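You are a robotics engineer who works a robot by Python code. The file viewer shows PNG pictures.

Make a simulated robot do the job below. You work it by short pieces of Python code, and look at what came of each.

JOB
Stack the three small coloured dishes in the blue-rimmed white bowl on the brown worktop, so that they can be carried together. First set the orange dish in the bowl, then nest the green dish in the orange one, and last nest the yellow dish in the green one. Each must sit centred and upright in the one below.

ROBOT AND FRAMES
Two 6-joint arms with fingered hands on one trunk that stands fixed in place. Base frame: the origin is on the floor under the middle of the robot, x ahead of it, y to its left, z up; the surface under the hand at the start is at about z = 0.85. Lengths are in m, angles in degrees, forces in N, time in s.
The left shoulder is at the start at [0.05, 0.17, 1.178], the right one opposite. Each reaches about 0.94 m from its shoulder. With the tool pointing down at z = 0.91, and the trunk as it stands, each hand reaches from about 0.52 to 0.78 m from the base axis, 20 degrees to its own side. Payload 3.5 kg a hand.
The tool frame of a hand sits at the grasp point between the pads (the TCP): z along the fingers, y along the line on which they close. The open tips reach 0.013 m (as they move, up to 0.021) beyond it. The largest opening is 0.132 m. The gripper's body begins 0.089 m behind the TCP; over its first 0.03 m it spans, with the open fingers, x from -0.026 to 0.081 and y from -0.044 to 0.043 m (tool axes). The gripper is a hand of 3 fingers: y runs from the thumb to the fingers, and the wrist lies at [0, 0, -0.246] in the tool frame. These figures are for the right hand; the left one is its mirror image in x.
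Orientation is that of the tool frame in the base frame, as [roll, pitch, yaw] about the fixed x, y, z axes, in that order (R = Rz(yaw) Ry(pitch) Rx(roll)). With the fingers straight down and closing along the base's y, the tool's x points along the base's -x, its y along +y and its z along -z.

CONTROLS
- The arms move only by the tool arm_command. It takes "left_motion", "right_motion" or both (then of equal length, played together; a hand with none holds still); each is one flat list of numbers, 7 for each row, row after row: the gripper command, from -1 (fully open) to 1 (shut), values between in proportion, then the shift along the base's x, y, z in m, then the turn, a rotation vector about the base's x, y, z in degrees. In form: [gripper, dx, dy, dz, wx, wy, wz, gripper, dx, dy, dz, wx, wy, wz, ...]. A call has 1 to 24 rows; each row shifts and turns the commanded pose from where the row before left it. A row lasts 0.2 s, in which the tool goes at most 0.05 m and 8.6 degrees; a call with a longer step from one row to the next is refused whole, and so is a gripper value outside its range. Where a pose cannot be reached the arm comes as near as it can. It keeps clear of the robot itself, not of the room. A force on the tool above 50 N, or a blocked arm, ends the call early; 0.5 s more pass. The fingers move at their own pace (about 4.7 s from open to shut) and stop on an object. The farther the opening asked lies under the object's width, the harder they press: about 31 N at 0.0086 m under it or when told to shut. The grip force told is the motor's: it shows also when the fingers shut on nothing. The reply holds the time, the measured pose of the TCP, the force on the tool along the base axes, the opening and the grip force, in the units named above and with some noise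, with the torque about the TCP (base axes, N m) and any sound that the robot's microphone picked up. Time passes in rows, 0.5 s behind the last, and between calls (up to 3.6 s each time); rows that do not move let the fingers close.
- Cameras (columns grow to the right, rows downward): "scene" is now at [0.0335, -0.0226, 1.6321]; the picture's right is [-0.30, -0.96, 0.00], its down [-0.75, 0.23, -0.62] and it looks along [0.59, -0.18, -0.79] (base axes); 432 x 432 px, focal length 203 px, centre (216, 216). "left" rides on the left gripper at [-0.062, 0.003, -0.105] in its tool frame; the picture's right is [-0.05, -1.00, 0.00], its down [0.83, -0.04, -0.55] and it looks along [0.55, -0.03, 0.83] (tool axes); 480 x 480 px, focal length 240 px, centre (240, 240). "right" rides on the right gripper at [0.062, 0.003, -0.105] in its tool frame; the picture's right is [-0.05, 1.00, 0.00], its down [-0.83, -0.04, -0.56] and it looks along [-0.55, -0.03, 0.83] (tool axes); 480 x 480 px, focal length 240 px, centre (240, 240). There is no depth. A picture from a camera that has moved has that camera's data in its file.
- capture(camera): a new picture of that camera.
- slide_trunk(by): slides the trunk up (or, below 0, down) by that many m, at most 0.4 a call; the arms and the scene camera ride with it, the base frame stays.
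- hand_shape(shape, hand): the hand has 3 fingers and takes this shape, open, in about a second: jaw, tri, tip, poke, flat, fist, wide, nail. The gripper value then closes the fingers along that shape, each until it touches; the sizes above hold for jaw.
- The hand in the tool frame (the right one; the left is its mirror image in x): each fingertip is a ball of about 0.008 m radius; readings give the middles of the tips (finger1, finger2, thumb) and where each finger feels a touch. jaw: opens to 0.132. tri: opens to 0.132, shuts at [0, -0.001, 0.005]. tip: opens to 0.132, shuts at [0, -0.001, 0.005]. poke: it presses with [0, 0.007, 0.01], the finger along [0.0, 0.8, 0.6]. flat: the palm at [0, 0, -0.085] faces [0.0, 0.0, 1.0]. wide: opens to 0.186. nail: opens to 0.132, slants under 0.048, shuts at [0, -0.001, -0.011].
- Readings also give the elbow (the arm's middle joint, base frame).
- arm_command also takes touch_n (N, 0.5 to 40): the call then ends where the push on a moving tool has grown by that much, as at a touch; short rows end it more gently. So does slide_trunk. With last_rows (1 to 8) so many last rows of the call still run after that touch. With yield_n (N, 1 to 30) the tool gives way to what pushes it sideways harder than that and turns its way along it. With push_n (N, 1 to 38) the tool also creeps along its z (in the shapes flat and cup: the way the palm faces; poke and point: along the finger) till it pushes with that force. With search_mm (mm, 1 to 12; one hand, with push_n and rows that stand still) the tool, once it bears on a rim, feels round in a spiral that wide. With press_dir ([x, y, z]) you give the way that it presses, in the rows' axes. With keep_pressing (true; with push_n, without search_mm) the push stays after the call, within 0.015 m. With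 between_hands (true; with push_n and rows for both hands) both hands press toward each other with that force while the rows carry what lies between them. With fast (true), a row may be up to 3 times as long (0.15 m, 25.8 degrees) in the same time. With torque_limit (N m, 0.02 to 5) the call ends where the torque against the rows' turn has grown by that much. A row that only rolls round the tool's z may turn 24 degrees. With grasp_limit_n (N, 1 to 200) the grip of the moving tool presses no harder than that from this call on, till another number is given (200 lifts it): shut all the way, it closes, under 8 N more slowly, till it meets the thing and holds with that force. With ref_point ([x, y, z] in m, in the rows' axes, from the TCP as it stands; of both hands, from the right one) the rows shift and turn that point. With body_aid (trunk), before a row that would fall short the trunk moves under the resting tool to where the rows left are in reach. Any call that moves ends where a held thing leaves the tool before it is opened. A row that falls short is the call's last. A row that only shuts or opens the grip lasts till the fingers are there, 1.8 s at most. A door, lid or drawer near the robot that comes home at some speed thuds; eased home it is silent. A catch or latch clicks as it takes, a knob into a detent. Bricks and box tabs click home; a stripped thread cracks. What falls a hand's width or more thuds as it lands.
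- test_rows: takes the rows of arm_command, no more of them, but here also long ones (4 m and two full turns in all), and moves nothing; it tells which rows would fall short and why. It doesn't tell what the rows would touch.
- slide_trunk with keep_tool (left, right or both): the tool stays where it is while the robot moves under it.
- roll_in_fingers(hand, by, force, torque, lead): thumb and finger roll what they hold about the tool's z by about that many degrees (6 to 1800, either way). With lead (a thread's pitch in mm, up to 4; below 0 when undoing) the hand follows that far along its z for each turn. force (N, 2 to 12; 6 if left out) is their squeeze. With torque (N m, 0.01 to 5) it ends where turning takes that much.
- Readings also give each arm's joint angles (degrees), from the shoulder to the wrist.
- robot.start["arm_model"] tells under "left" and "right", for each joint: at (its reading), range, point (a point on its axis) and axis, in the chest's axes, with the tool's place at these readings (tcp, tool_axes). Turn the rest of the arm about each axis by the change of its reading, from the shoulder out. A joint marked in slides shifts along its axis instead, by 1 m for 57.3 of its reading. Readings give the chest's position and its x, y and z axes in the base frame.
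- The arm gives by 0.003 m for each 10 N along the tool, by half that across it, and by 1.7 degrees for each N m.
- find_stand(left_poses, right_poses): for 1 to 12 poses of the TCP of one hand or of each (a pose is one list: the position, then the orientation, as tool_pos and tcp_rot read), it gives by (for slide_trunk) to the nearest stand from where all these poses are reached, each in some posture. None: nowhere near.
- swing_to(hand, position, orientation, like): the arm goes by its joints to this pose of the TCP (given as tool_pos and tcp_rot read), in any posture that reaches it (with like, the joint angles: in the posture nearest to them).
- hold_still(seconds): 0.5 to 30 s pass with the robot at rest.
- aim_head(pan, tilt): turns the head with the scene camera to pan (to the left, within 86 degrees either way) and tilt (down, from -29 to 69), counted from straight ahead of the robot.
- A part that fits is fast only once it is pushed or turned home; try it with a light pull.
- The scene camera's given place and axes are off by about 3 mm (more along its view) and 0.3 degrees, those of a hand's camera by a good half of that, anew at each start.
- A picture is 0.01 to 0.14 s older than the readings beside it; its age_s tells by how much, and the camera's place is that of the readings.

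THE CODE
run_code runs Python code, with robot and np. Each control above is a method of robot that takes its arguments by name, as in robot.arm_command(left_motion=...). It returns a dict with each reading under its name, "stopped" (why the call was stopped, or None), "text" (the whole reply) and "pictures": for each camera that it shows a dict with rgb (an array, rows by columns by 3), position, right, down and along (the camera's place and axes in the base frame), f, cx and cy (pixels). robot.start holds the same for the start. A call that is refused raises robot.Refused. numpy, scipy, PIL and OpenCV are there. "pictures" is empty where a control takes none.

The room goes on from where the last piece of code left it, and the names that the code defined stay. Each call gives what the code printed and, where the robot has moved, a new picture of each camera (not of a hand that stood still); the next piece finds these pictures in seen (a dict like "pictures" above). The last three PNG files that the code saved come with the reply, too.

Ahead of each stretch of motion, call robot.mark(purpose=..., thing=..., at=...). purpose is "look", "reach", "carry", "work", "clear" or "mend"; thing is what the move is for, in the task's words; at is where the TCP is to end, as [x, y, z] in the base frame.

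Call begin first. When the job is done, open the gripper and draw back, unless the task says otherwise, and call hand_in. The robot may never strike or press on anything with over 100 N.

Request:
begin()

```text
The code runs in /workdir/runs/start0.
time: 0.0
left_tool_pos: [0.552, 0.202, 1.1364]
left_tcp_rot: [-180.0, -0.1, 180.0]
left_ft_force: [0.3, -0.8, -0.4]
left_torque: [0.02, 0.02, -0.04]
left_width: 0.132
left_gripper_force: 0.1
left_shape: jaw
left_fingertips: [[-0.012, 0.0748, 0.0051], [0.0121, 0.0738, 0.0055], [-0.0001, -0.0749, 0.0044]]
left_joint angles: [3.7, 112.4, 0.0, 7.0, 0.0, -112.4, 86.3]
left_elbow: [0.458, 0.1934, 1.3493]
right_tool_pos: [0.5704, -0.3526, 1.1005]
right_tcp_rot: [-179.8, 0.1, -180.0]
right_ft_force: [0.8, -0.2, 0.5]
right_torque: [0.01, 0.02, 0.0]
right_width: 0.1321
right_gripper_force: 0.1
right_shape: jaw
right_fingertips: [[0.0117, 0.074, 0.0056], [-0.0119, 0.0742, 0.0056], [-0.0002, -0.0751, 0.0036]]
right_joint angles: [19.3, 107.3, 0.0, 8.9, -0.1, -107.2, -109.4]
right_elbow: [0.4784, -0.3206, 1.3167]
trunk travel left (down, up): [-0.663, 0.047]
chest position: [0.0011, -0.0008, 1.1774]
chest axes: [[1.0, 0.0, -0.0009], [0.0, 1.0, 0.0002], [0.0009, -0.0002, 1.0]]
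head pan, tilt: [-17.2, 51.8]
at 0 s; pictures: scene, right, left
```

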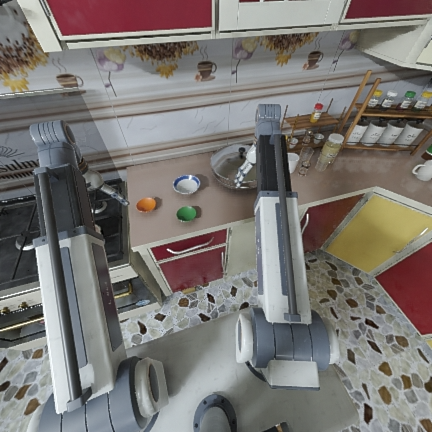

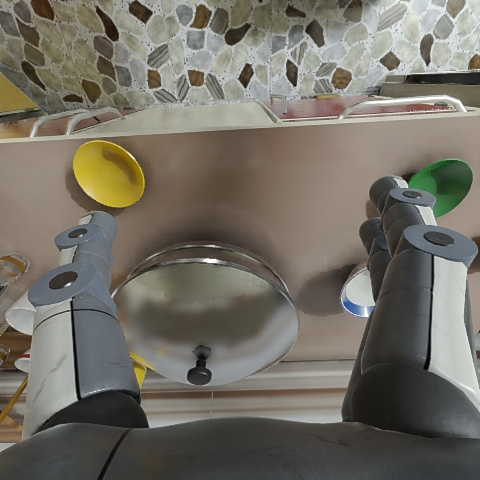

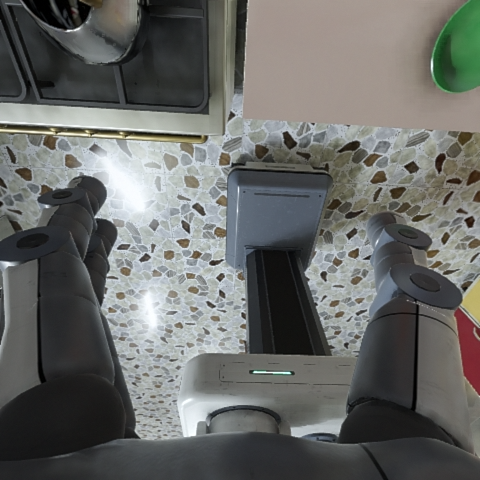

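```python
from PIL import Image
import cv2, json
S=robot.start
print(S.keys())
for k,p in S['pictures'].items():
    print(k,{a:(np.round(b,4).tolist() if not isinstance(b,str) else b) for a,b in p.items() if a!='rgb'})
print(S['arm_model'])
def crop(p,box,s,name):
    im=Image.fromarray(np.asarray(p['rgb']).astype(np.uint8)).crop(box)
    im=im.resize((im.width*s,im.height*s),Image.BICUBIC); im.save(name)
P=S['pictures']
crop(P['scene'],(110,120,350,260),5,'a.png')
crop(P['right'],(0,0,480,480),2,'b.png')
crop(P['left'],(0,0,480,480),2,'c.png')
```

```text
dict_keys(['stopped', 'text', 'time', 'left_tool_pos', 'left_tcp_rot', 'left_ft_force', 'left_torque', 'left_width', 'left_gripper_force', 'left_shape', 'left_fingertips', 'left_joint angles', 'left_elbow', 'right_tool_pos', 'right_tcp_rot', 'right_ft_force', 'right_torque', 'right_width', 'right_gripper_force', 'right_shape', 'right_fingertips', 'right_joint angles', 'right_elbow', 'trunk travel left (down, up)', 'chest position', 'chest axes', 'head pan, tilt', 'pictures', 'arm_model'])
scene {'position': [0.0335, -0.0226, 1.6321], 'right': [-0.2954, -0.9554, 0.0001], 'down': [-0.7511, 0.2321, -0.6181], 'along': [0.5905, -0.1826, -0.7861], 'f': 202.9, 'cx': 216.0, 'cy': 216.0, 'age_s': 0.027}
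right {'position': [0.508, -0.3469, 1.2066], 'right': [0.0509, 0.9987, -0.0005], 'down': [0.831, -0.042, 0.5547], 'along': [0.554, -0.0288, -0.832], 'f': 239.5, 'cx': 240.0, 'cy': 240.0, 'age_s': 0.049}
left {'position': [0.6117, 0.204, 1.2422], 'right': [0.0523, -0.9986, 0.0004], 'down': [-0.8309, -0.0433, 0.5548], 'along': [-0.554, -0.0293, -0.832], 'f': 239.5, 'cx': 240.0, 'cy': 240.0, 'age_s': 0.043}
{'left': {'at': [3.69, 112.41, 0.0, 7.04, 0.0, -112.41, 86.31], 'range': [[-107.0, 107.0], [38.0, 138.0], [0.0, 0.0], [0.0, 16.0], [-164.0, 164.0], [-115.0, 115.0], [-172.0, 172.0]], 'point': [[0.049, 0.1702, -0.1292], [0.0489, 0.1702, 0.0008], [0.3255, 0.1881, 0.1154], [0.4573, 0.1966, 0.17], [0.4573, 0.1966, 0.17], [0.5495, 0.2025, 0.2082], [0.5496, 0.2025, 0.1432]], 'axis': [[-0.0009, 0.0002, 1.0], [0.0643, -0.9979, 0.0002], [0.0, 0.0, 0.0], [0.9222, 0.0595, 0.3822], [-0.9222, -0.0595, -0.3822], [0.0643, -0.9979, 0.0002], [-0.001, 0.0001, 1.0]], 'slides': [False, False, False, True, False, False, False], 'tcp': [0.5497, 0.2025, -0.0381], 'tool_axes': [[-1.0, 0.0, -0.001], [0.0, 1.0, -0.0001], [0.001, -0.0001, -1.0]]}, 'right': {'at': [19.27, 107.27, 0.0, 8.93, -0.07, -107.18, -109.38], 'range': [[-107.0, 107.0], [38.0, 138.0], [0.0, 0.0], [0.0, 16.0], [-164.0, 164.0], [-115.0, 115.0], [-172.0, 172.0]], 'point': [[0.049, -0.1698, -0.1292], [0.0489, -0.1698, 0.0008], [0.3192, -0.2643, 0.0901], [0.4776, -0.3197, 0.1425], [0.4776, -0.3197, 0.1425], [0.5678, -0.3512, 0.1722], [0.5679, -0.3514, 0.1073]], 'axis': [[0.0009, -0.0002, -1.0], [-0.3301, -0.944, -0.0001], [0.0, 0.0, 0.0], [0.9011, -0.3152, 0.2977], [0.9011, -0.3152, 0.2977], [-0.3304, -0.9438, 0.0011], [0.002, -0.0018, -1.0]], 'slides': [False, False, False, True, False, False, False], 'tcp': [0.5683, -0.3517, -0.0741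], 'tool_axes': [[-1.0, -0.0014, -0.002], [-0.0014, 1.0, -0.0018], [0.002, -0.0018, -1.0]]}}
at 0 s; pictures: a.png, b.png, c.png
```

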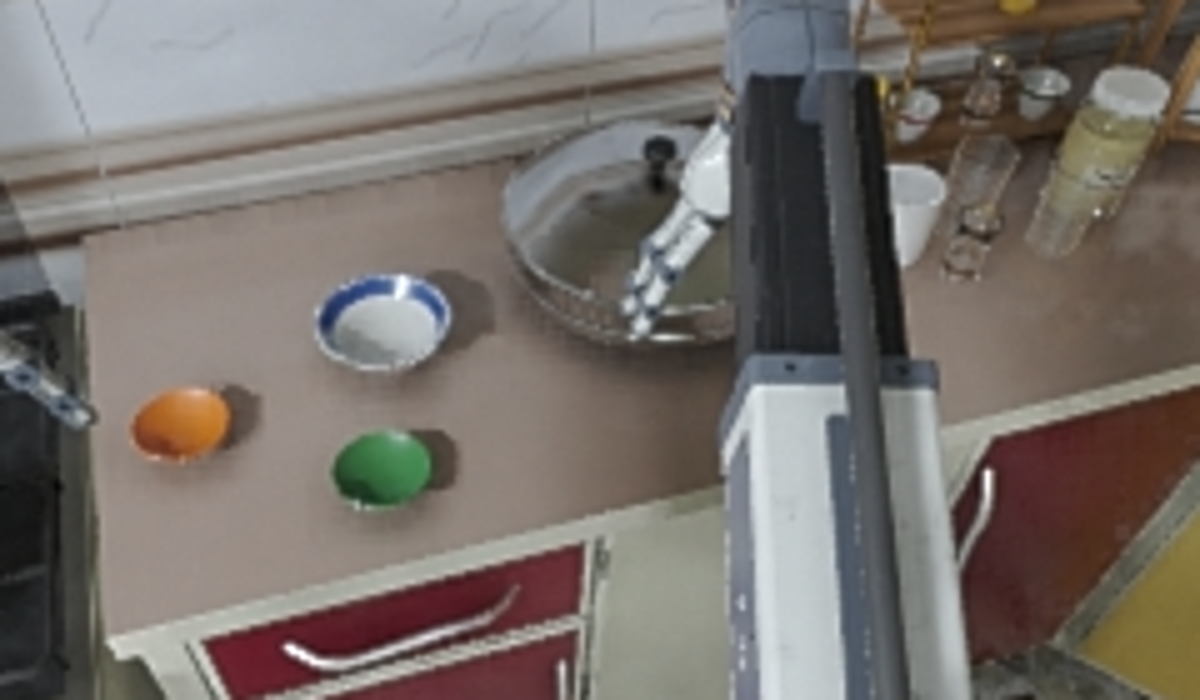

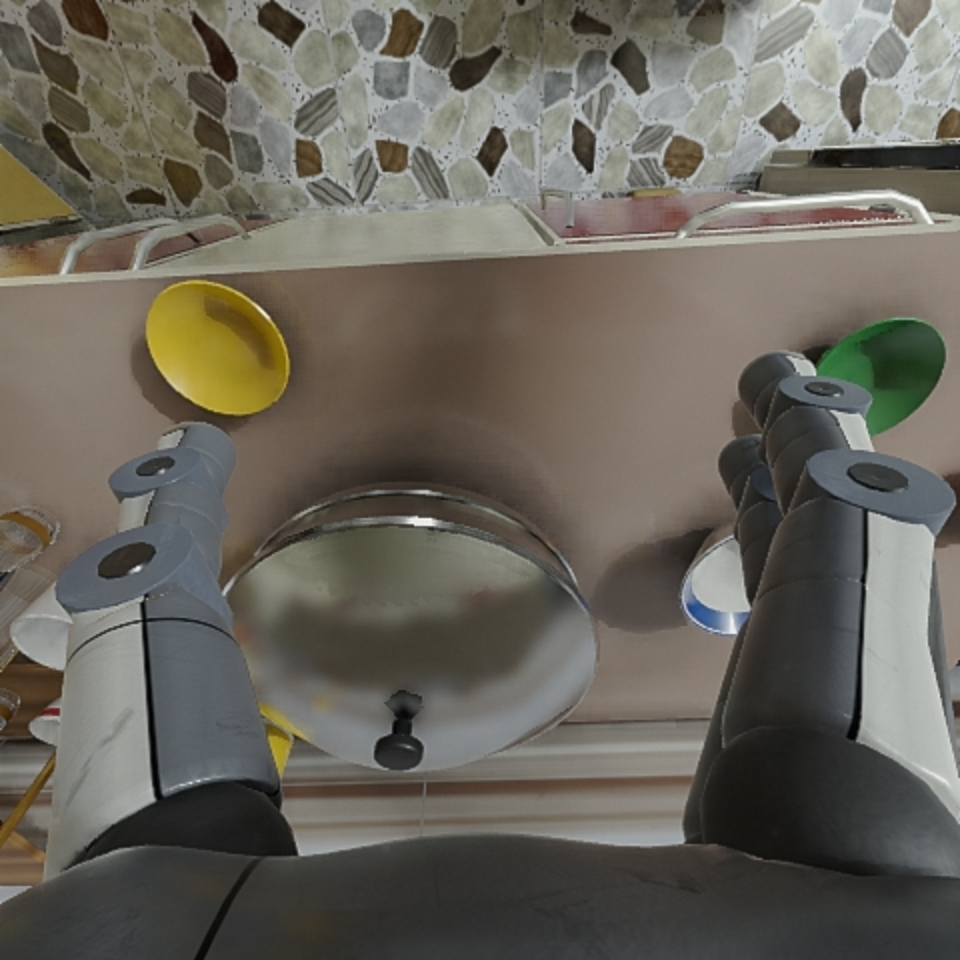

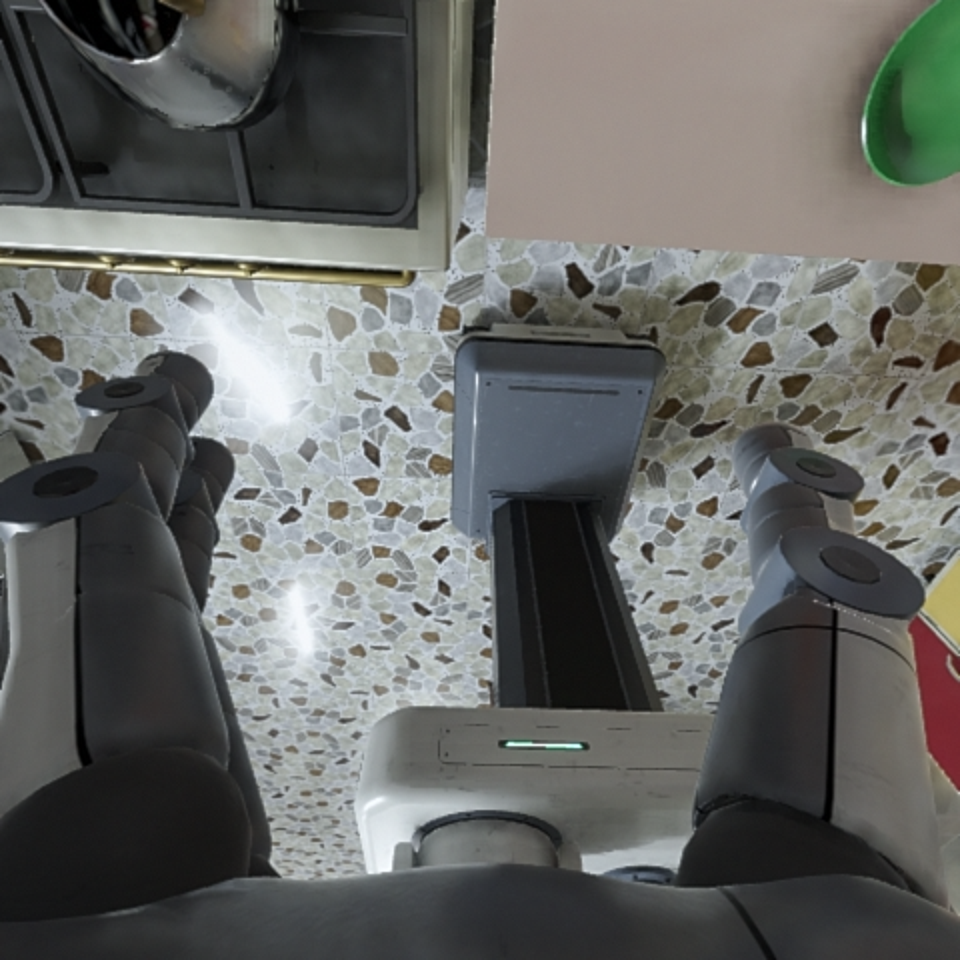

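```python
def avgcap(cam,n=6):
    ims=[];ps=[]
    for i in range(n):
        r=robot.capture(camera=cam); p=r['pictures'][cam]; ims.append(np.asarray(p['rgb']).astype(float)); ps.append(p)
    q=dict(ps[-1]); q['rgb']=np.mean(ims,0)
    for k in ['position','right','down','along']:
        q[k]=np.mean([np.array(p[k]) for p in ps],0)
    return q
A={c:avgcap(c) for c in ['scene','left','right']}
def ray(p,u,v):
    u=np.asarray(u,float);v=np.asarray(v,float)
    return np.array(p['along'])+((u-p['cx'])/p['f'])[...,None]*np.array(p['right'])+((v-p['cy'])/p['f'])[...,None]*np.array(p['down'])
def onz(p,u,v,z):
    d=ray(p,u,v); o=np.array(p['position']); t=(z-o[2])/d[...,2]; return o+d*t[...,None]
def proj(p,X):
    d=np.asarray(X)-np.array(p['position']); z=d@np.array(p['along'])
    return np.stack([p['cx']+p['f']*(d@np.array(p['right']))/z,p['cy']+p['f']*(d@np.array(p['down']))/z],-1)
crop(A['scene'],(125,165,215,235),12,'a.png')
crop(A['right'],(330,130,480,330),5,'b.png')
crop(A['right'],(50,120,170,230),8,'c.png')
print(robot.capture(camera='scene')['text'])
```

```text
taken
at 0 s; pictures: a.png, b.png, c.png
```

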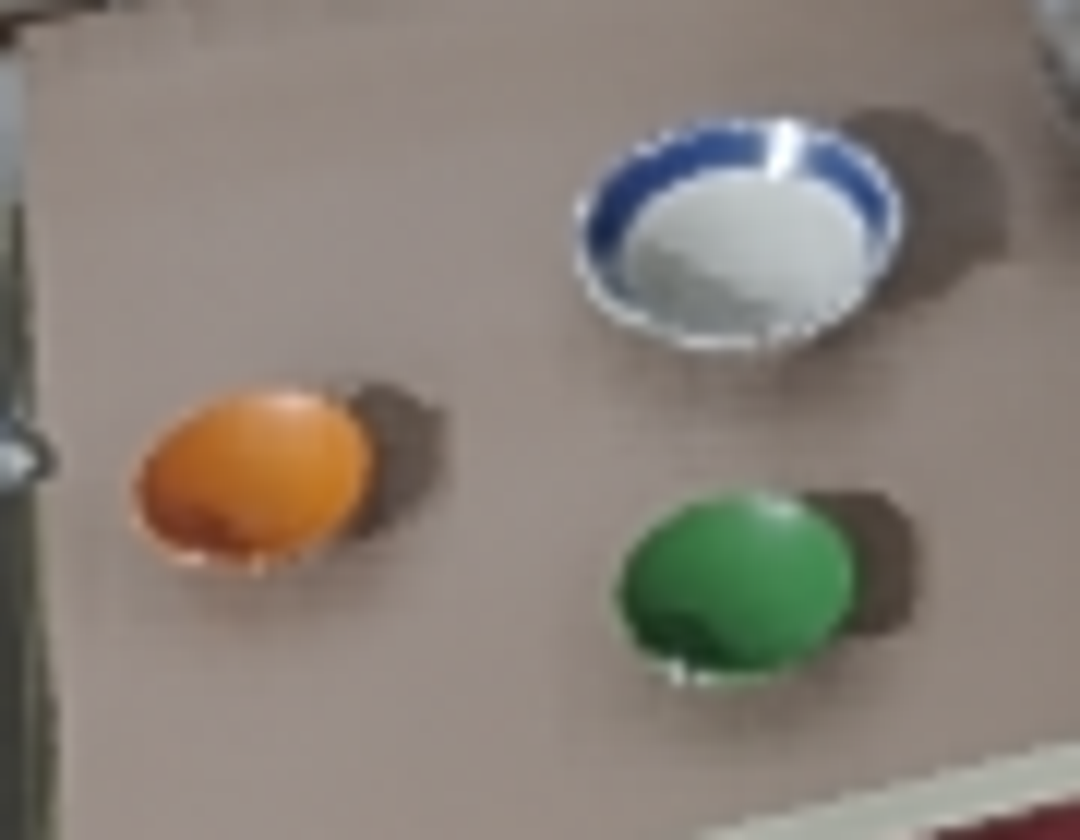

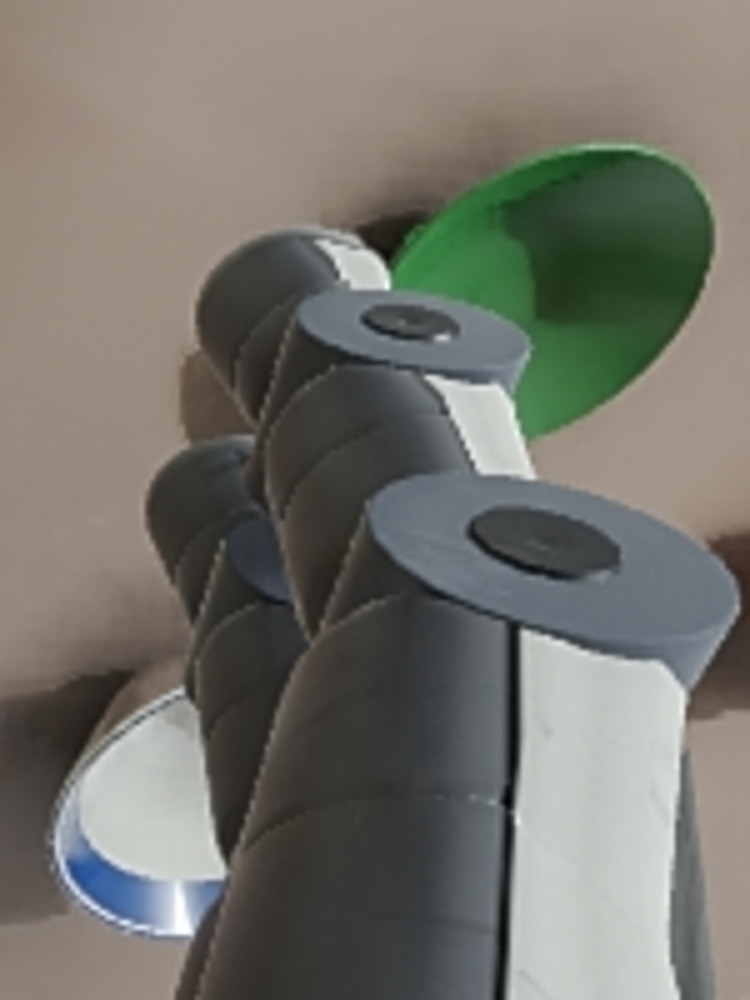

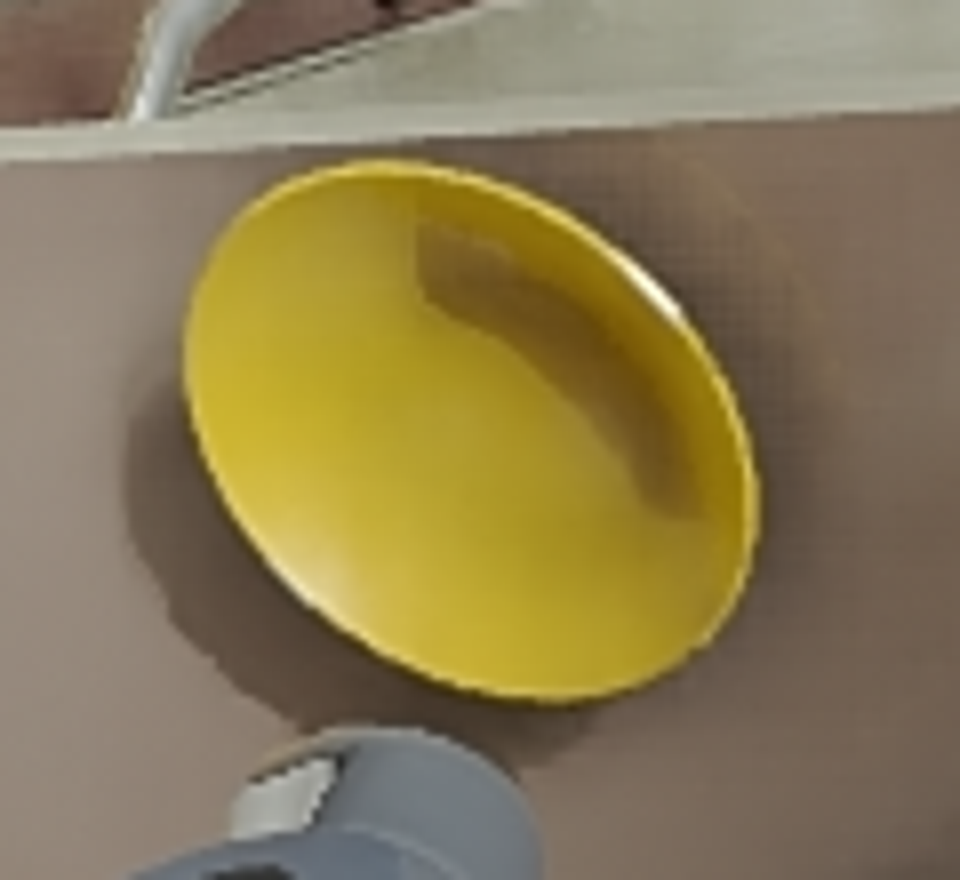

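```python
from scipy.optimize import least_squares
from scipy import ndimage as ndi
def colmask(p,col,box=None,s=4):
    im=np.asarray(p['rgb']).astype(np.float32)
    im=cv2.resize(im,None,fx=s,fy=s,interpolation=cv2.INTER_LINEAR)
    R,G,B=im[...,0],im[...,1],im[...,2]
    T=R+G+B+1
    if col=='green': m=(G-R)/T>0.06
    if col=='orange': m=((R-B)/T>0.25)&((R-G)/T>0.12)
    if col=='yellow': m=((G-B)/T>0.19)&((R-G)/T>-0.02)&((R-G)/T<0.14)
    if box:
        mm=np.zeros_like(m); mm[box[1]*s:box[3]*s,box[0]*s:box[2]*s]=1; m=m&mm
    return m
def contour(p,col,box=None,s=4,hull=False):
    m=colmask(p,col,box,s).astype(np.uint8)
    cs,_=cv2.findContours(m,cv2.RETR_EXTERNAL,cv2.CHAIN_APPROX_NONE)
    c=max(cs,key=cv2.contourArea)
    if hull: c=cv2.convexHull(c)
    return (c[:,0,:]+0.5)/s
def circ_res(x,p,uv):
    X=onz(p,uv[:,0],uv[:,1],x[2]); d=X[:,:2]-x[:2]; n=np.linalg.norm(d,axis=1)
    Y=np.c_[x[:2]+d/n[:,None]*x[3],np.full(len(n),x[2])]
    return np.sign(n-x[3])*np.linalg.norm(proj(p,Y)-uv,axis=1)
def fitc(obs,x0,fixz=None,fixr=None):
    def full(y):
        y=list(y)
        x=[y.pop(0),y.pop(0)]; x.append(fixz if fixz is not None else y.pop(0)); x.append(fixr if fixr is not None else y.pop(0)); return np.array(x)
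    y0=list(x0[:2])+([] if fixz is not None else [x0[2]])+([] if fixr is not None else [x0[3]])
    f=lambda y: np.concatenate([circ_res(full(y),p,uv) for p,uv in obs])
    r=least_squares(f,y0,loss='cauchy',f_scale=0.5,x_scale=0.01)
    return full(r.x),np.median(np.abs(r.fun))
def draw(p,circs,box,s,name,pts=None):
    im=Image.fromarray(np.asarray(p['rgb']).astype(np.uint8)).crop(box); im=np.array(im.resize((im.width*s,im.height*s),Image.BICUBIC))
    t=np.linspace(0,2*np.pi,90)
    for c in circs:
        X=np.c_[c[0]+c[3]*np.cos(t),c[1]+c[3]*np.sin(t),np.full(90,c[2])]
        for q in (proj(p,X)-box[:2])*s: cv2.circle(im,(int(q[0]),int(q[1])),1,(255,0,255),-1)
    if pts is not None:
        for q in (np.asarray(pts)-box[:2])*s: cv2.circle(im,(int(q[0]),int(q[1])),1,(0,255,255),-1)
    Image.fromarray(im).save(name)
gs=contour(A['scene'],'green',(170,200,205,230)); os_=contour(A['scene'],'orange',(130,190,165,220))
gr=contour(A['right'],'green',(400,150,480,230)); gl=contour(A['left'],'green',(420,0,480,110))
gr=gr[(gr[:,0]>440)|((gr[:,1]<172)&(gr[:,0]>418))]; gl=gl[(gl[:,0]<478)&(gl[:,1]>2)]
yr=contour(A['right'],'yellow',(60,130,160,220))
for obs in ([(A['scene'],gs),(A['right'],gr),(A['left'],gl)],[(A['right'],gr),(A['left'],gl)],[(A['scene'],gs),(A['left'],gl)],[(A['scene'],gs),(A['right'],gr)]):
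    print(fitc(obs,[0.62,-0.05,0.88,0.045]))
G,_=fitc([(A['scene'],gs),(A['right'],gr),(A['left'],gl)],[0.62,-0.05,0.88,0.045])
O,e=fitc([(A['scene'],os_)],[0.7,0.1,0.88,0.045],fixz=G[2]);print('O',O,e)
Y,e=fitc([(A['right'],yr)],[0.6,-0.5,0.88,0.045],fixz=G[2]);print('Y',Y,e)
print('Gs',fitc([(A['scene'],gs)],G,fixz=G[2]))
bs=np.array([[576,235],[590,190],[640,145],[700,122],[770,117],[840,135],[885,170],[903,215],[885,270],[840,315],[780,345],[715,352],[650,335],[600,295]])/12+[125,165]
br=np.array([[180,688],[130,716],[90,758],[60,810],[51,850],[62,890],[95,920],[140,935],[185,937]])/5+[330,130]
Bw,e=fitc([(A['scene'],bs),(A['right'],br)],[0.75,-0.08,0.9,0.06]);print('B',Bw,e)
draw(A['scene'],[G,O,Bw],(125,165,215,235),12,'a.png')
draw(A['right'],[G,O,Bw],(330,130,480,330),5,'b.png')
draw(A['left'],[G],(400,0,480,110),8,'c.png')
# worktop corner
print(onz(A['left'],[243.5,470],[118.5,131.5],0.85), onz(A['scene'],[110+108/5],[120+637/5],0.85), onz(A['right'],[20,400],[143.5,119],0.85))
```

```text
(array([ 0.65808605, -0.07079251,  0.8780813 ,  0.04730566]), np.float64(0.4127592548829758))
(array([ 0.65990377, -0.07208911,  0.87811602,  0.04778196]), np.float64(0.3066394305362512))
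(array([ 0.66033787, -0.07374422,  0.87582895,  0.04795899]), np.float64(0.1893369959963706))
(array([ 0.65790238, -0.06943436,  0.87686318,  0.04730463]), np.float64(0.15818047068124808))
O [-8.5361239   1.38847449  0.8780813   9.35951737] 4.718446468265028
Y [ 0.61209938 -0.53555192  0.8780813   0.04798123] 0.5432737812588977
Gs (array([ 0.6544373 , -0.06975676,  0.8780813 ,  0.0466284 ]), np.float64(0.14122786929744935))
B [ 0.83755046 -0.10937111  0.89894311  0.07172137] 0.19682022589303597
[[ 0.56530503  0.19627648  0.85      ]
 [ 0.56557774 -0.14681202  0.85      ]] [[0.56312691 0.19978691 0.85      ]] [[ 0.56627574 -0.66098737  0.85      ]
 [ 0.56190031 -0.13548435  0.85      ]]
at 0 s; pictures: a.png, b.png, c.png
```

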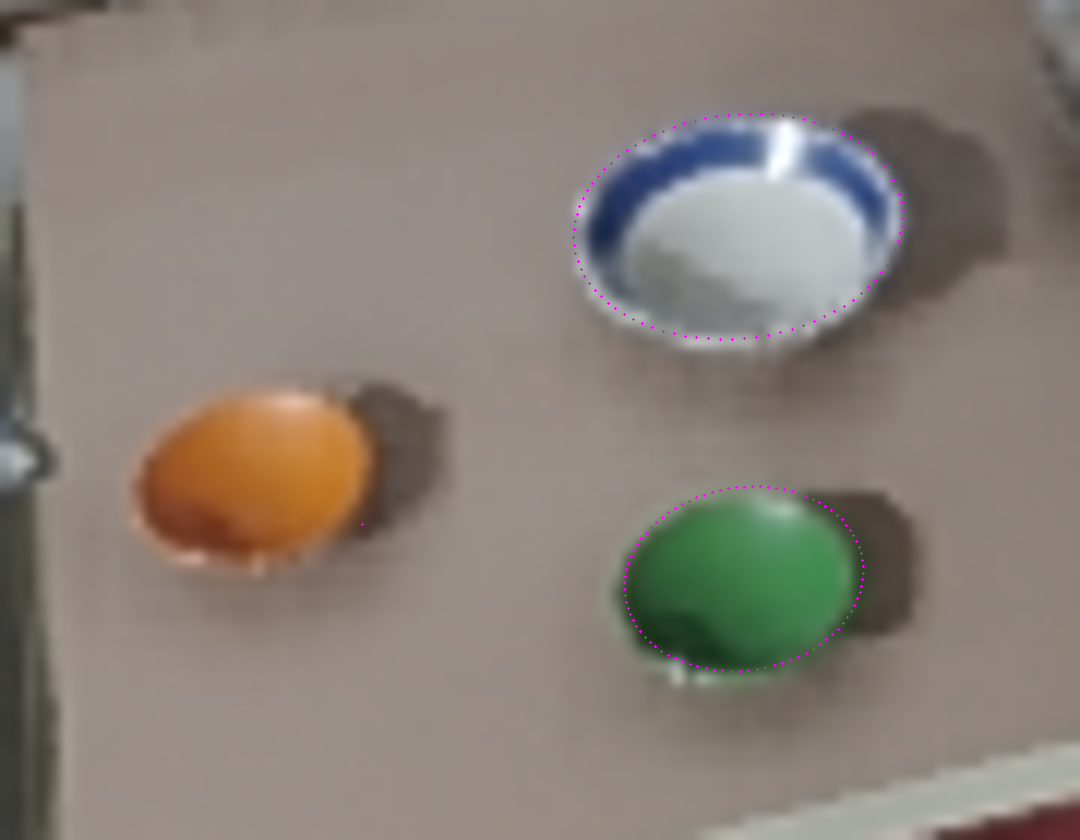

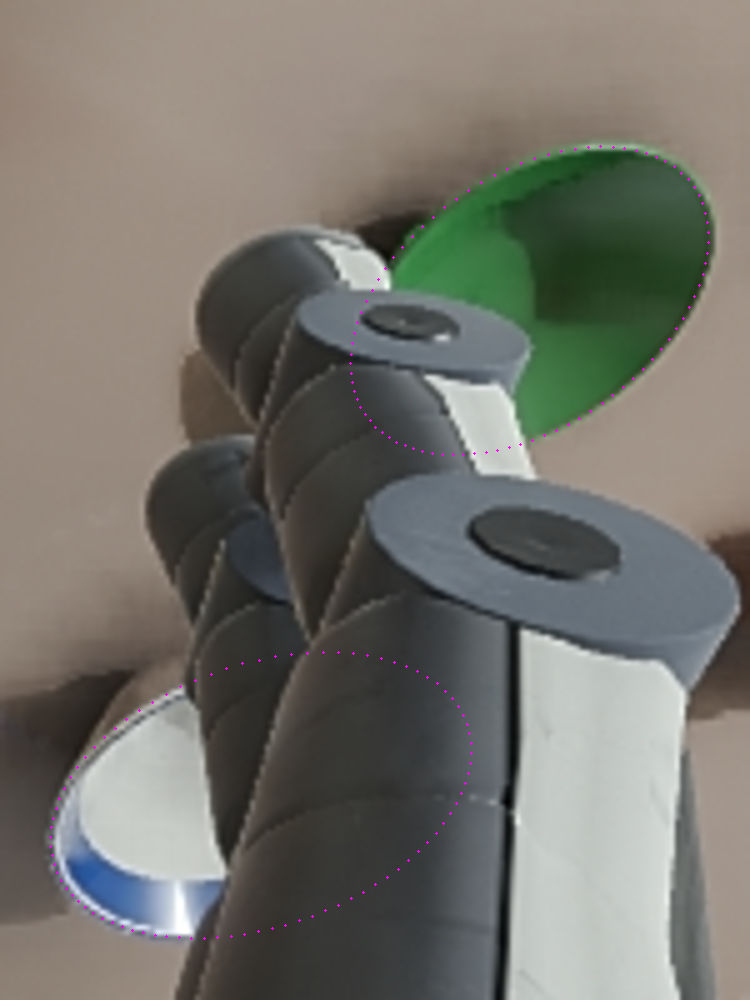

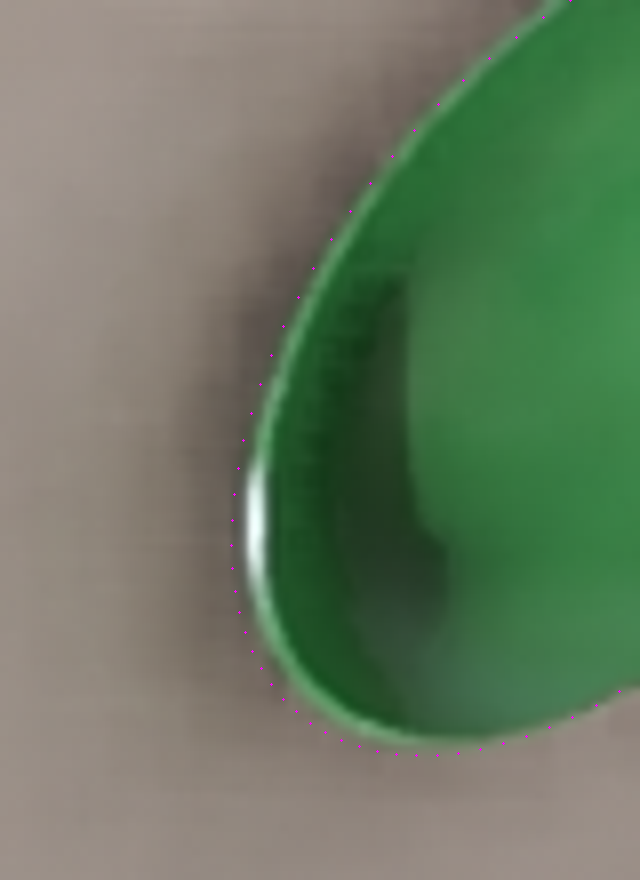

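```python
from scipy.spatial.transform import Rotation as Rot
c0=onz(A['scene'],os_[:,0],os_[:,1],G[2]).mean(0)
O,e=fitc([(A['scene'],os_)],[c0[0],c0[1],0.88,0.047],fixz=G[2]);print('O',O,e)
O[:2]+=[0.0035,-0.001]
R0=np.diag([-1.,1,-1])
def ori(tilt,yaw): return Rot.from_euler('z',yaw,degrees=True).as_matrix()@Rot.from_euler('y',-tilt,degrees=True).as_matrix()@R0
def rpy(R): return Rot.from_matrix(R).as_euler('xyz',degrees=True)
print(ori(25,0))
def pose(r,h): return np.array(r[h+'_tool_pos']),Rot.from_euler('xyz',r[h+'_tcp_rot'],degrees=True).as_matrix()
p0,Rr=pose(S,'right')
def longrows(p,R,ws,g=-1):
    rows=[]
    for q,Q in ws:
        rows+= [g]+list(np.array(q)-p)+list(Rot.from_matrix(Q@R.T).as_rotvec(degrees=True)); p,R=np.array(q),Q
    return [float(x) for x in rows]
for t in (22,24,26,28):
    ws=[([0.62,-0.15,1.03],ori(t*0.6,8)),([O[0]-0.03,O[1]-0.01,0.96],ori(t,22)),([O[0],O[1],0.877],ori(t,22)),([O[0],O[1],0.95],ori(t,22)),([Bw[0],Bw[1],0.95],ori(t,4.5)),([Bw[0],Bw[1],0.885],ori(t,4.5))]
    print(t,robot.test_rows(right_motion=longrows(p0,Rr,ws))['text'])
# finger joints in the tool frame
pr=A['right']
for name,(u,v),xs in [('f dist joint',(825/2,389/2),(0.02,0.022,0.024)),('f mid joint',(878/2,478/2),(0.022,0.024,0.026)),('t dist',(155/2,466/2),(0.008,0.01,0.012)),('t mid',(127/2,560/2),(0.01,0.012,0.014))]:
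    o=Rr.T@(pr['position']-p0); d=Rr.T@ray(pr,u,v)
    print(name,[np.round(o+d*(x-o[0])/d[0],4).tolist() for x in xs])
# wok
wr=np.array([[225,595],[290,540],[420,520],[530,555],[590,615],[597,660],[560,715],[480,757],[400,771],[330,755]])/2
wsn=np.array([[502,205],[520,170],[570,135],[640,120],[510,240],[560,290],[610,312],[700,308]])/5+[110,120]
print('wok',fitc([(A['right'],wr),(A['scene'],wsn)],[0.87,-0.38,0.93,0.16]))
def tri(obs):
    M=np.zeros((3,3));b=np.zeros(3)
    for p,(u,v) in obs:
        d=ray(p,u,v);d/=np.linalg.norm(d);Pm=np.eye(3)-np.outer(d,d);M+=Pm;b+=Pm@np.array(p['position'])
    return np.linalg.solve(M,b)
print('knob',tri([(A['right'],(199,375)),(A['scene'],(110+660/5,120+150/5))]))
```

```text
O [0.76871504 0.10811463 0.8780813  0.04529032] 0.35074558570985587
[[-0.90630779  0.          0.42261826]
 [ 0.          1.          0.        ]
 [-0.42261826  0.         -0.90630779]]
22 every row is in reach
right fingertips at the last pose, as now bent (base frame): [[0.821, -0.036, 0.878], [0.843, -0.034, 0.887], [0.844, -0.183, 0.883]]
24 every row is in reach
right fingertips at the last pose, as now bent (base frame): [[0.822, -0.036, 0.878], [0.843, -0.034, 0.888], [0.844, -0.183, 0.883]]
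26 every row is in reach
right fingertips at the last pose, as now bent (base frame): [[0.822, -0.036, 0.878], [0.843, -0.034, 0.888], [0.844, -0.183, 0.884]]
28 every row is in reach
right fingertips at the last pose, as now bent (base frame): [[0.822, -0.036, 0.877], [0.843, -0.034, 0.888], [0.844, -0.183, 0.884]]
f dist joint [[0.02, 0.074, -0.0146], [0.022, 0.0708, -0.0189], [0.024, 0.0675, -0.0233]]
f mid joint [[0.022, 0.06, -0.0496], [0.024, 0.0573, -0.0524], [0.026, 0.0546, -0.0552]]
t dist [[0.008, -0.0718, -0.0128], [0.01, -0.0689, -0.0162], [0.012, -0.0661, -0.0197]]
t mid [[0.01, -0.0561, -0.0469], [0.012, -0.0537, -0.0492], [0.014, -0.0514, -0.0515]]
wok (array([ 0.88520005, -0.42929543,  0.9375182 ,  0.16810282]), np.float64(0.5573307245733494))
knob [ 0.87692192 -0.42668179  1.01536818]
at 0 s; pictures: scene
```

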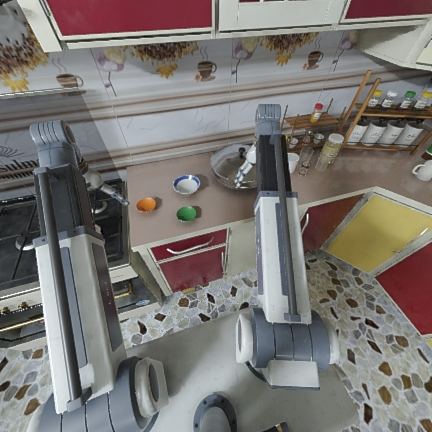

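```python
from scipy.spatial.transform import Slerp
from scipy.interpolate import PchipInterpolator
last=S
def plan(p,R,pts,Rend,g,vmax=0.035,wmax=6.0,n=None,ease=True):
    P_=np.array([p]+[np.array(q,float) for q in pts])
    s=np.r_[0,np.cumsum(np.linalg.norm(np.diff(P_,axis=0),axis=1))]
    f=PchipInterpolator(s,P_) 
    ss=np.linspace(0,s[-1],400); D=f(ss); L=np.r_[0,np.cumsum(np.linalg.norm(np.diff(D,axis=0),axis=1))]
    rv=Rot.from_matrix(Rend@R.T).as_rotvec(degrees=True)
    if n is None: n=int(min(24,max(3,np.ceil(L[-1]/vmax)+2,np.ceil(np.linalg.norm(rv)/wmax)+2)))
    w=np.ones(n)
    if ease and n>=4: w[0]=w[-1]=0.35; w[1]=w[-2]=0.75
    u=np.r_[0,np.cumsum(w)]/w.sum()
    Q=f(np.interp(u*L[-1],L,ss))
    rows=[]
    for i in range(n): rows+=[g]+list(Q[i+1]-Q[i])+list(rv*(u[i+1]-u[i]))
    return [float(x) for x in rows]
def gval(w): return float(np.clip(1-2*w/0.132,-1,1))
def show(r):
    print('\n'.join(l for l in r['text'].split('\n') if not l.startswith(('left_','chest axes','head'))))
def go(pts,Rend,g,**kw):
    global last
    pk={k:kw.pop(k) for k in ('vmax','wmax','n','ease') if k in kw}
    p,R=pose(last,'right')
    last=robot.arm_command(right_motion=plan(p,R,pts,Rend,g,**pk),**kw); show(last); return last
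TILT=23
robot.mark(purpose='reach',thing='orange dish',at=[float(O[0]),float(O[1]),0.878])
go([[0.665,-0.115,1.02]],ori(13,11),gval(0.116))
A1={c:avgcap(c,4) for c in ['scene','right']}
crop(A1['right'],(0,0,480,480),2,'a.png')
```

```text
time: 3.0
right_tool_pos: [0.6644, -0.1151, 1.0223]
right_tcp_rot: [179.9, 12.9, -168.9]
right_ft_force: [0.7, 0.8, 0.5]
right_torque: [0.0, 0.03, 0.02]
right_width: 0.1144
right_gripper_force: 0.2
right_shape: jaw
right_fingertips: [[0.0127, 0.0666, 0.0052], [-0.0123, 0.0661, 0.0048], [0.0, -0.0673, 0.0043]]
right_joint angles: [-4.5, 98.6, 0.0, 8.4, 1.5, -85.7, -96.5]
right_elbow: [0.5108, -0.1324, 1.2482]
right joints allow a turn about the tool's z of: [260.0, -70.0]
trunk travel left (down, up): [-0.663, 0.047]
chest position: [0.0012, -0.0005, 1.1774]
at 3 s; pictures: scene, right, a.png
```

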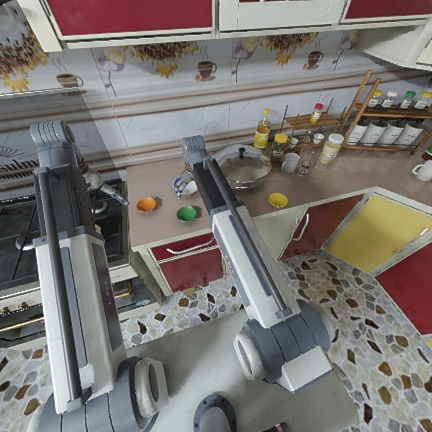

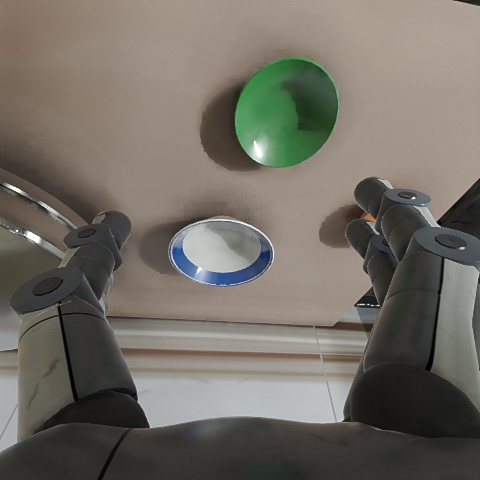

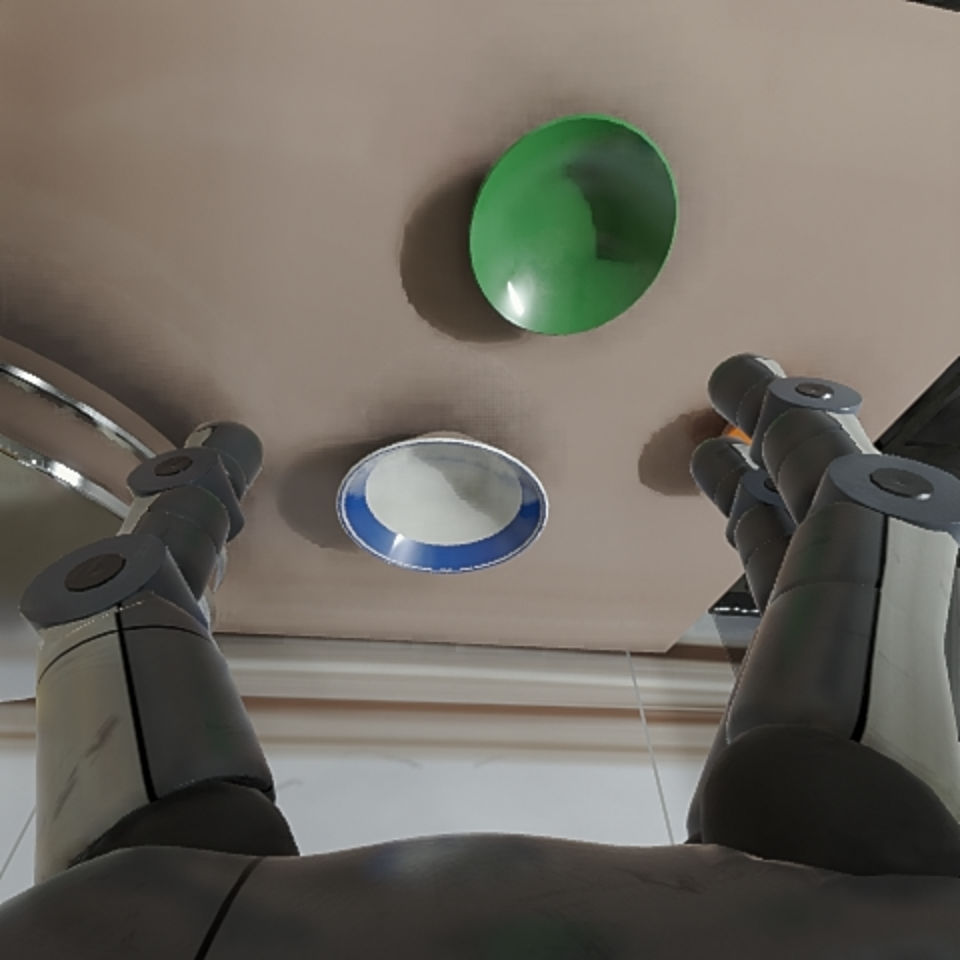

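```python
crop(A1['right'],(160,205,285,295),9,'a.png')
g1=contour(A1['right'],'green',(225,50,350,175))
print('G',fitc([(A1['right'],g1),(A['right'],gr)],G), fitc([(A1['right'],g1),(A['right'],gr),(A['left'],gl)],G))
ys=contour(A1['scene'],'yellow',(262,188,295,212))
print('Y',fitc([(A1['scene'],ys),(A['right'],yr)],Y),fitc([(A1['scene'],ys)],Y,fixz=0.878))
draw(A1['right'],[G],(225,50,350,175),7,'b.png',g1[::8])
draw(A['right'],[Y],(50,120,170,230),8,'c.png',yr[::8])
```

```text
G (array([ 0.65902935, -0.06969033,  0.87641951,  0.04808517]), np.float64(0.2409950695509794)) (array([ 0.65824467, -0.07037021,  0.87872889,  0.04756631]), np.float64(0.3862806560939702))
Y (array([ 0.61356637, -0.53825204,  0.87329939,  0.04863244]), np.float64(0.5628853822446346)) (array([ 0.60601517, -0.52844457,  0.878     ,  0.0429947 ]), np.float64(0.13252920413033856))
at 3 s; pictures: a.png, b.png, c.png
```

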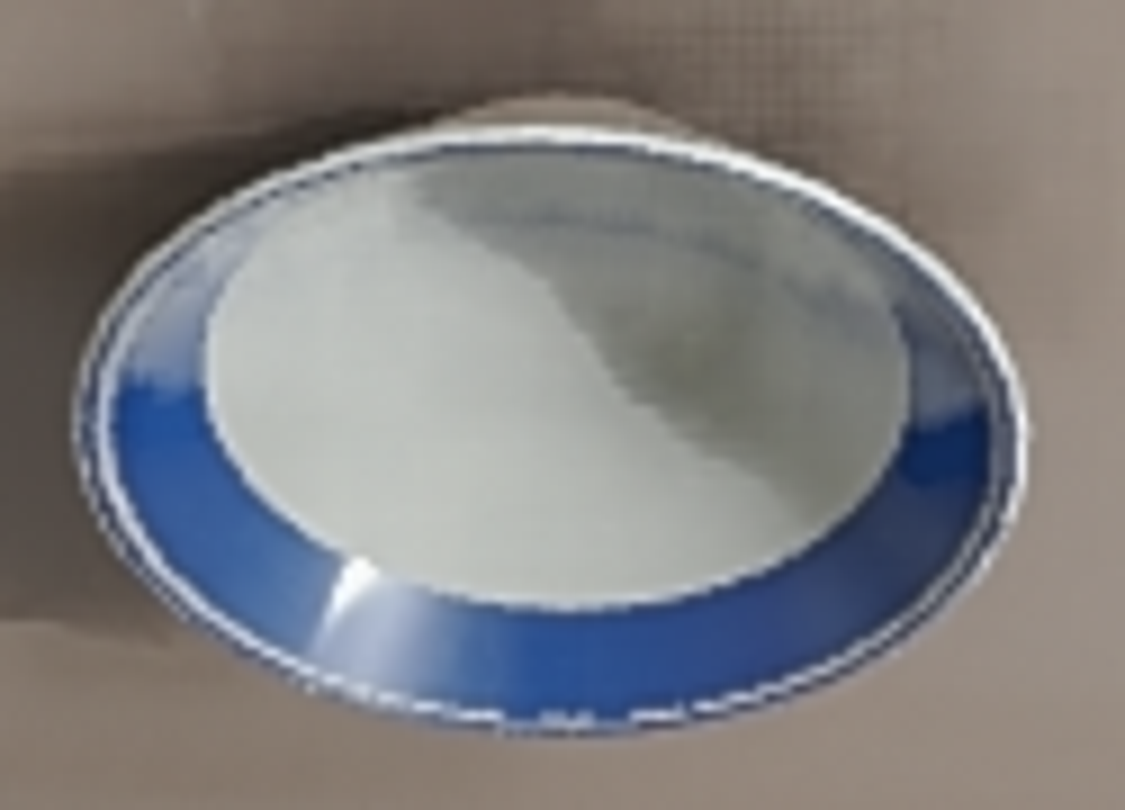

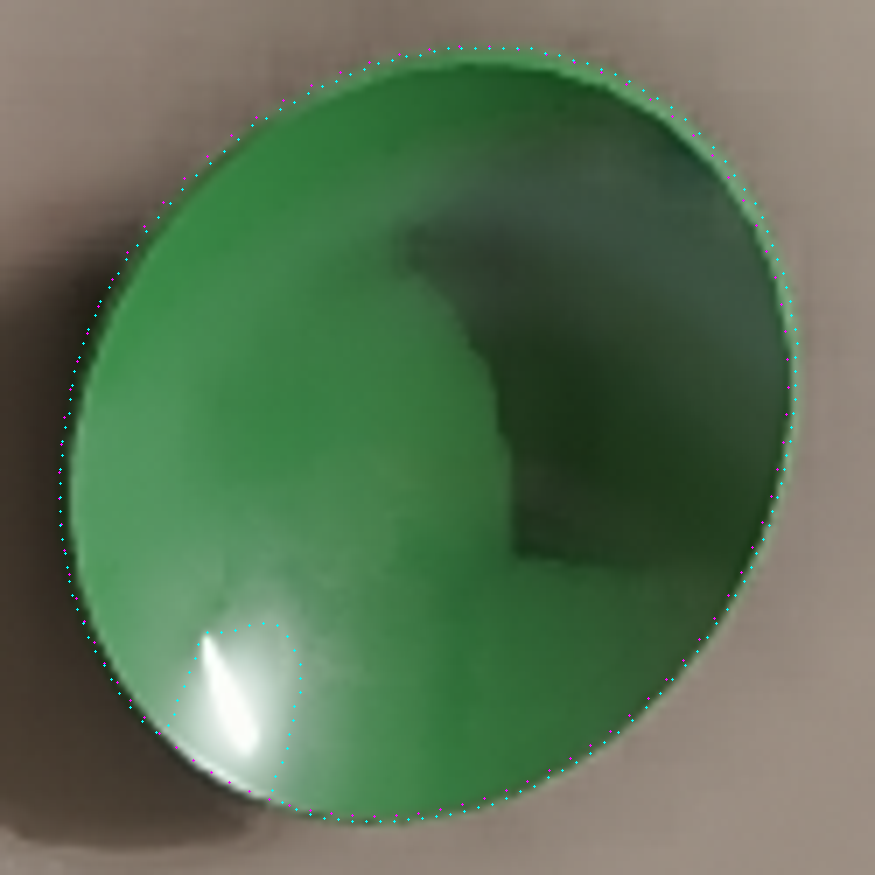

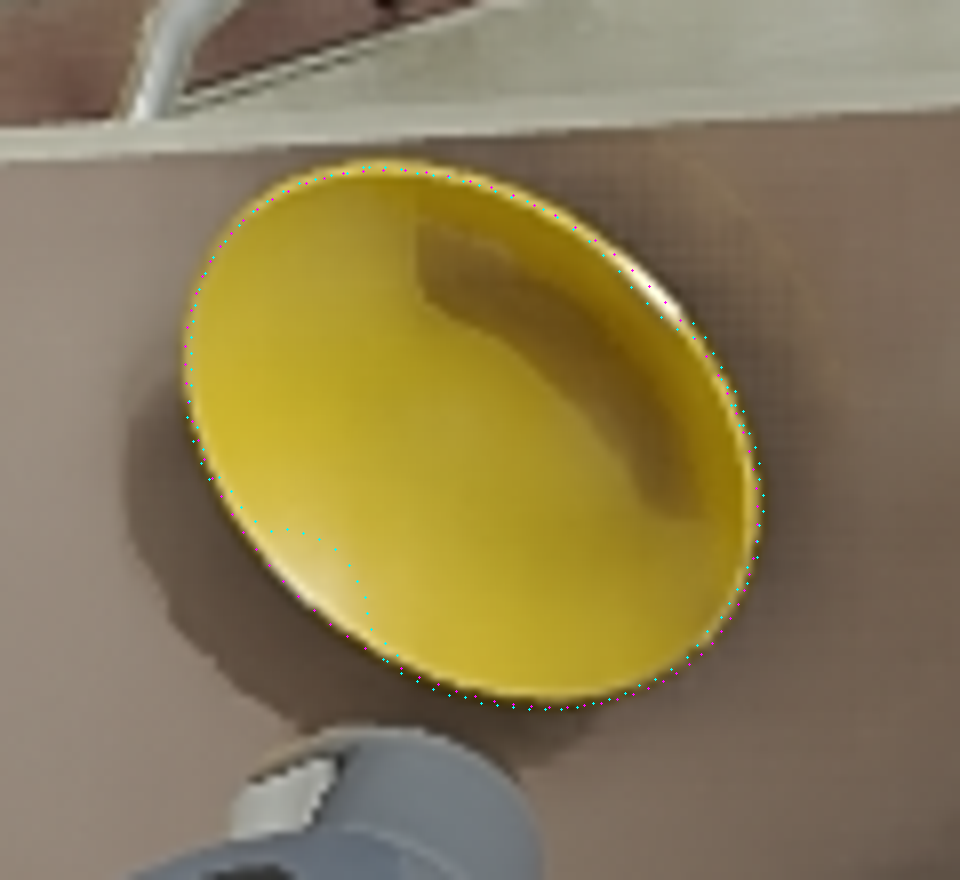

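```python
def edgepts(p,c,w=2.5,n=120,minmag=8):
    im=np.asarray(p['rgb']).astype(float); t=np.linspace(0,2*np.pi,n,endpoint=False)
    C=lambda t: proj(p,np.c_[c[0]+c[3]*np.cos(t),c[1]+c[3]*np.sin(t),np.full(n,c[2])])
    uv=C(t); tg=C(t+0.01)-C(t-0.01); nn=np.c_[tg[:,1],-tg[:,0]]; nn/=np.linalg.norm(nn,axis=1)[:,None]
    s=np.arange(-w,w+0.01,0.1); out=[]
    for q,m in zip(uv,nn):
        if min(q)<3 or max(q)>im.shape[0]-3: continue
        sm=lambda d: np.stack([ndi.map_coordinates(im[...,k],[q[1]+m[1]*(s+d)-0.5,q[0]+m[0]*(s+d)-0.5],order=1) for k in range(3)],-1)
        gm=np.linalg.norm(sm(0.7)-sm(-0.7),axis=1); i=gm.argmax()
        if gm[i]>minmag and 0<i<len(s)-1: out.append(q+m*s[i])
    return np.array(out)
b1=np.array([[70,430],[85,350],[140,268],[230,197],[330,153],[440,128],[540,122],[650,130],[760,155],[860,200],[950,270],[1010,355],[1029,440],[1005,525],[930,615],[820,685],[700,724],[570,739],[440,728],[310,692],[190,622],[105,530]])/9+[160,205]
band=np.array([[250,240],[215,305],[205,360],[218,425],[265,500],[330,552],[420,590],[500,606],[570,610],[660,603],[750,578],[830,535],[885,475],[908,410],[905,340]])/9+[160,205]
print('B',fitc([(A1['right'],b1),(A['right'],br)],Bw),fitc([(A1['right'],b1),(A['right'],br),(A['scene'],bs)],Bw))
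Bw,_=fitc([(A1['right'],b1),(A['right'],br)],Bw)
for z in np.arange(0.876,0.892,0.002): print(round(z,3),fitc([(A1['right'],band)],[Bw[0],Bw[1],z,0.055],fixz=z))
foot=np.array([[440,122],[490,100],[560,91],[630,100],[690,130]])/9+[160,205]
print('foot',np.linalg.norm(onz(A1['right'],foot[:,0],foot[:,1],0.85)[:,:2]-Bw[:2],axis=1))
yr=edgepts(A['right'],Y); print('Y',fitc([(A['right'],yr)],Y,fixz=0.877))
g1e=edgepts(A1['right'],G); print('G',fitc([(A1['right'],g1e)],G,fixz=0.877))
```

```text
B (array([ 0.83377618, -0.11273548,  0.90491669,  0.07112601]), np.float64(0.34625162658550224)) (array([ 0.83399398, -0.11263058,  0.90464197,  0.07115594]), np.float64(0.4434442291561705))
0.876 (array([ 0.85029355, -0.1116834 ,  0.876     ,  0.05811925]), np.float64(0.10191013374605615))
0.878 (array([ 0.8479928 , -0.11180881,  0.878     ,  0.05762399]), np.float64(0.10190901764467593))
0.88 (array([ 0.84569203, -0.11193421,  0.88      ,  0.05712873]), np.float64(0.10190704021583269))
0.882 (array([ 0.84339129, -0.11205963,  0.882     ,  0.05663346]), np.float64(0.1019097103039157))
0.884 (array([ 0.84109053, -0.11218503,  0.884     ,  0.0561382 ]), np.float64(0.10190756167594715))
0.886 (array([ 0.83878978, -0.11231044,  0.886     ,  0.05564293]), np.float64(0.1019090808071828))
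0.888 (array([ 0.83648902, -0.11243584,  0.888     ,  0.05514767]), np.float64(0.10190788695886412))
0.89 (array([ 0.83418827, -0.11256126,  0.89      ,  0.0546524 ]), np.float64(0.10190936055320655))
0.892 (array([ 0.83188752, -0.11268667,  0.892     ,  0.05415714]), np.float64(0.1019092113643072))
foot [0.02998909 0.02953923 0.02913953 0.02934995 0.02921337]
Y (array([ 0.61113689, -0.5358396 ,  0.877     ,  0.04814716]), np.float64(0.18019404020453905))
G (array([ 0.65956337, -0.06937183,  0.877     ,  0.04722365]), np.float64(0.17723033287506063))
at 3 s; pictures: none, as the robot has not moved
```

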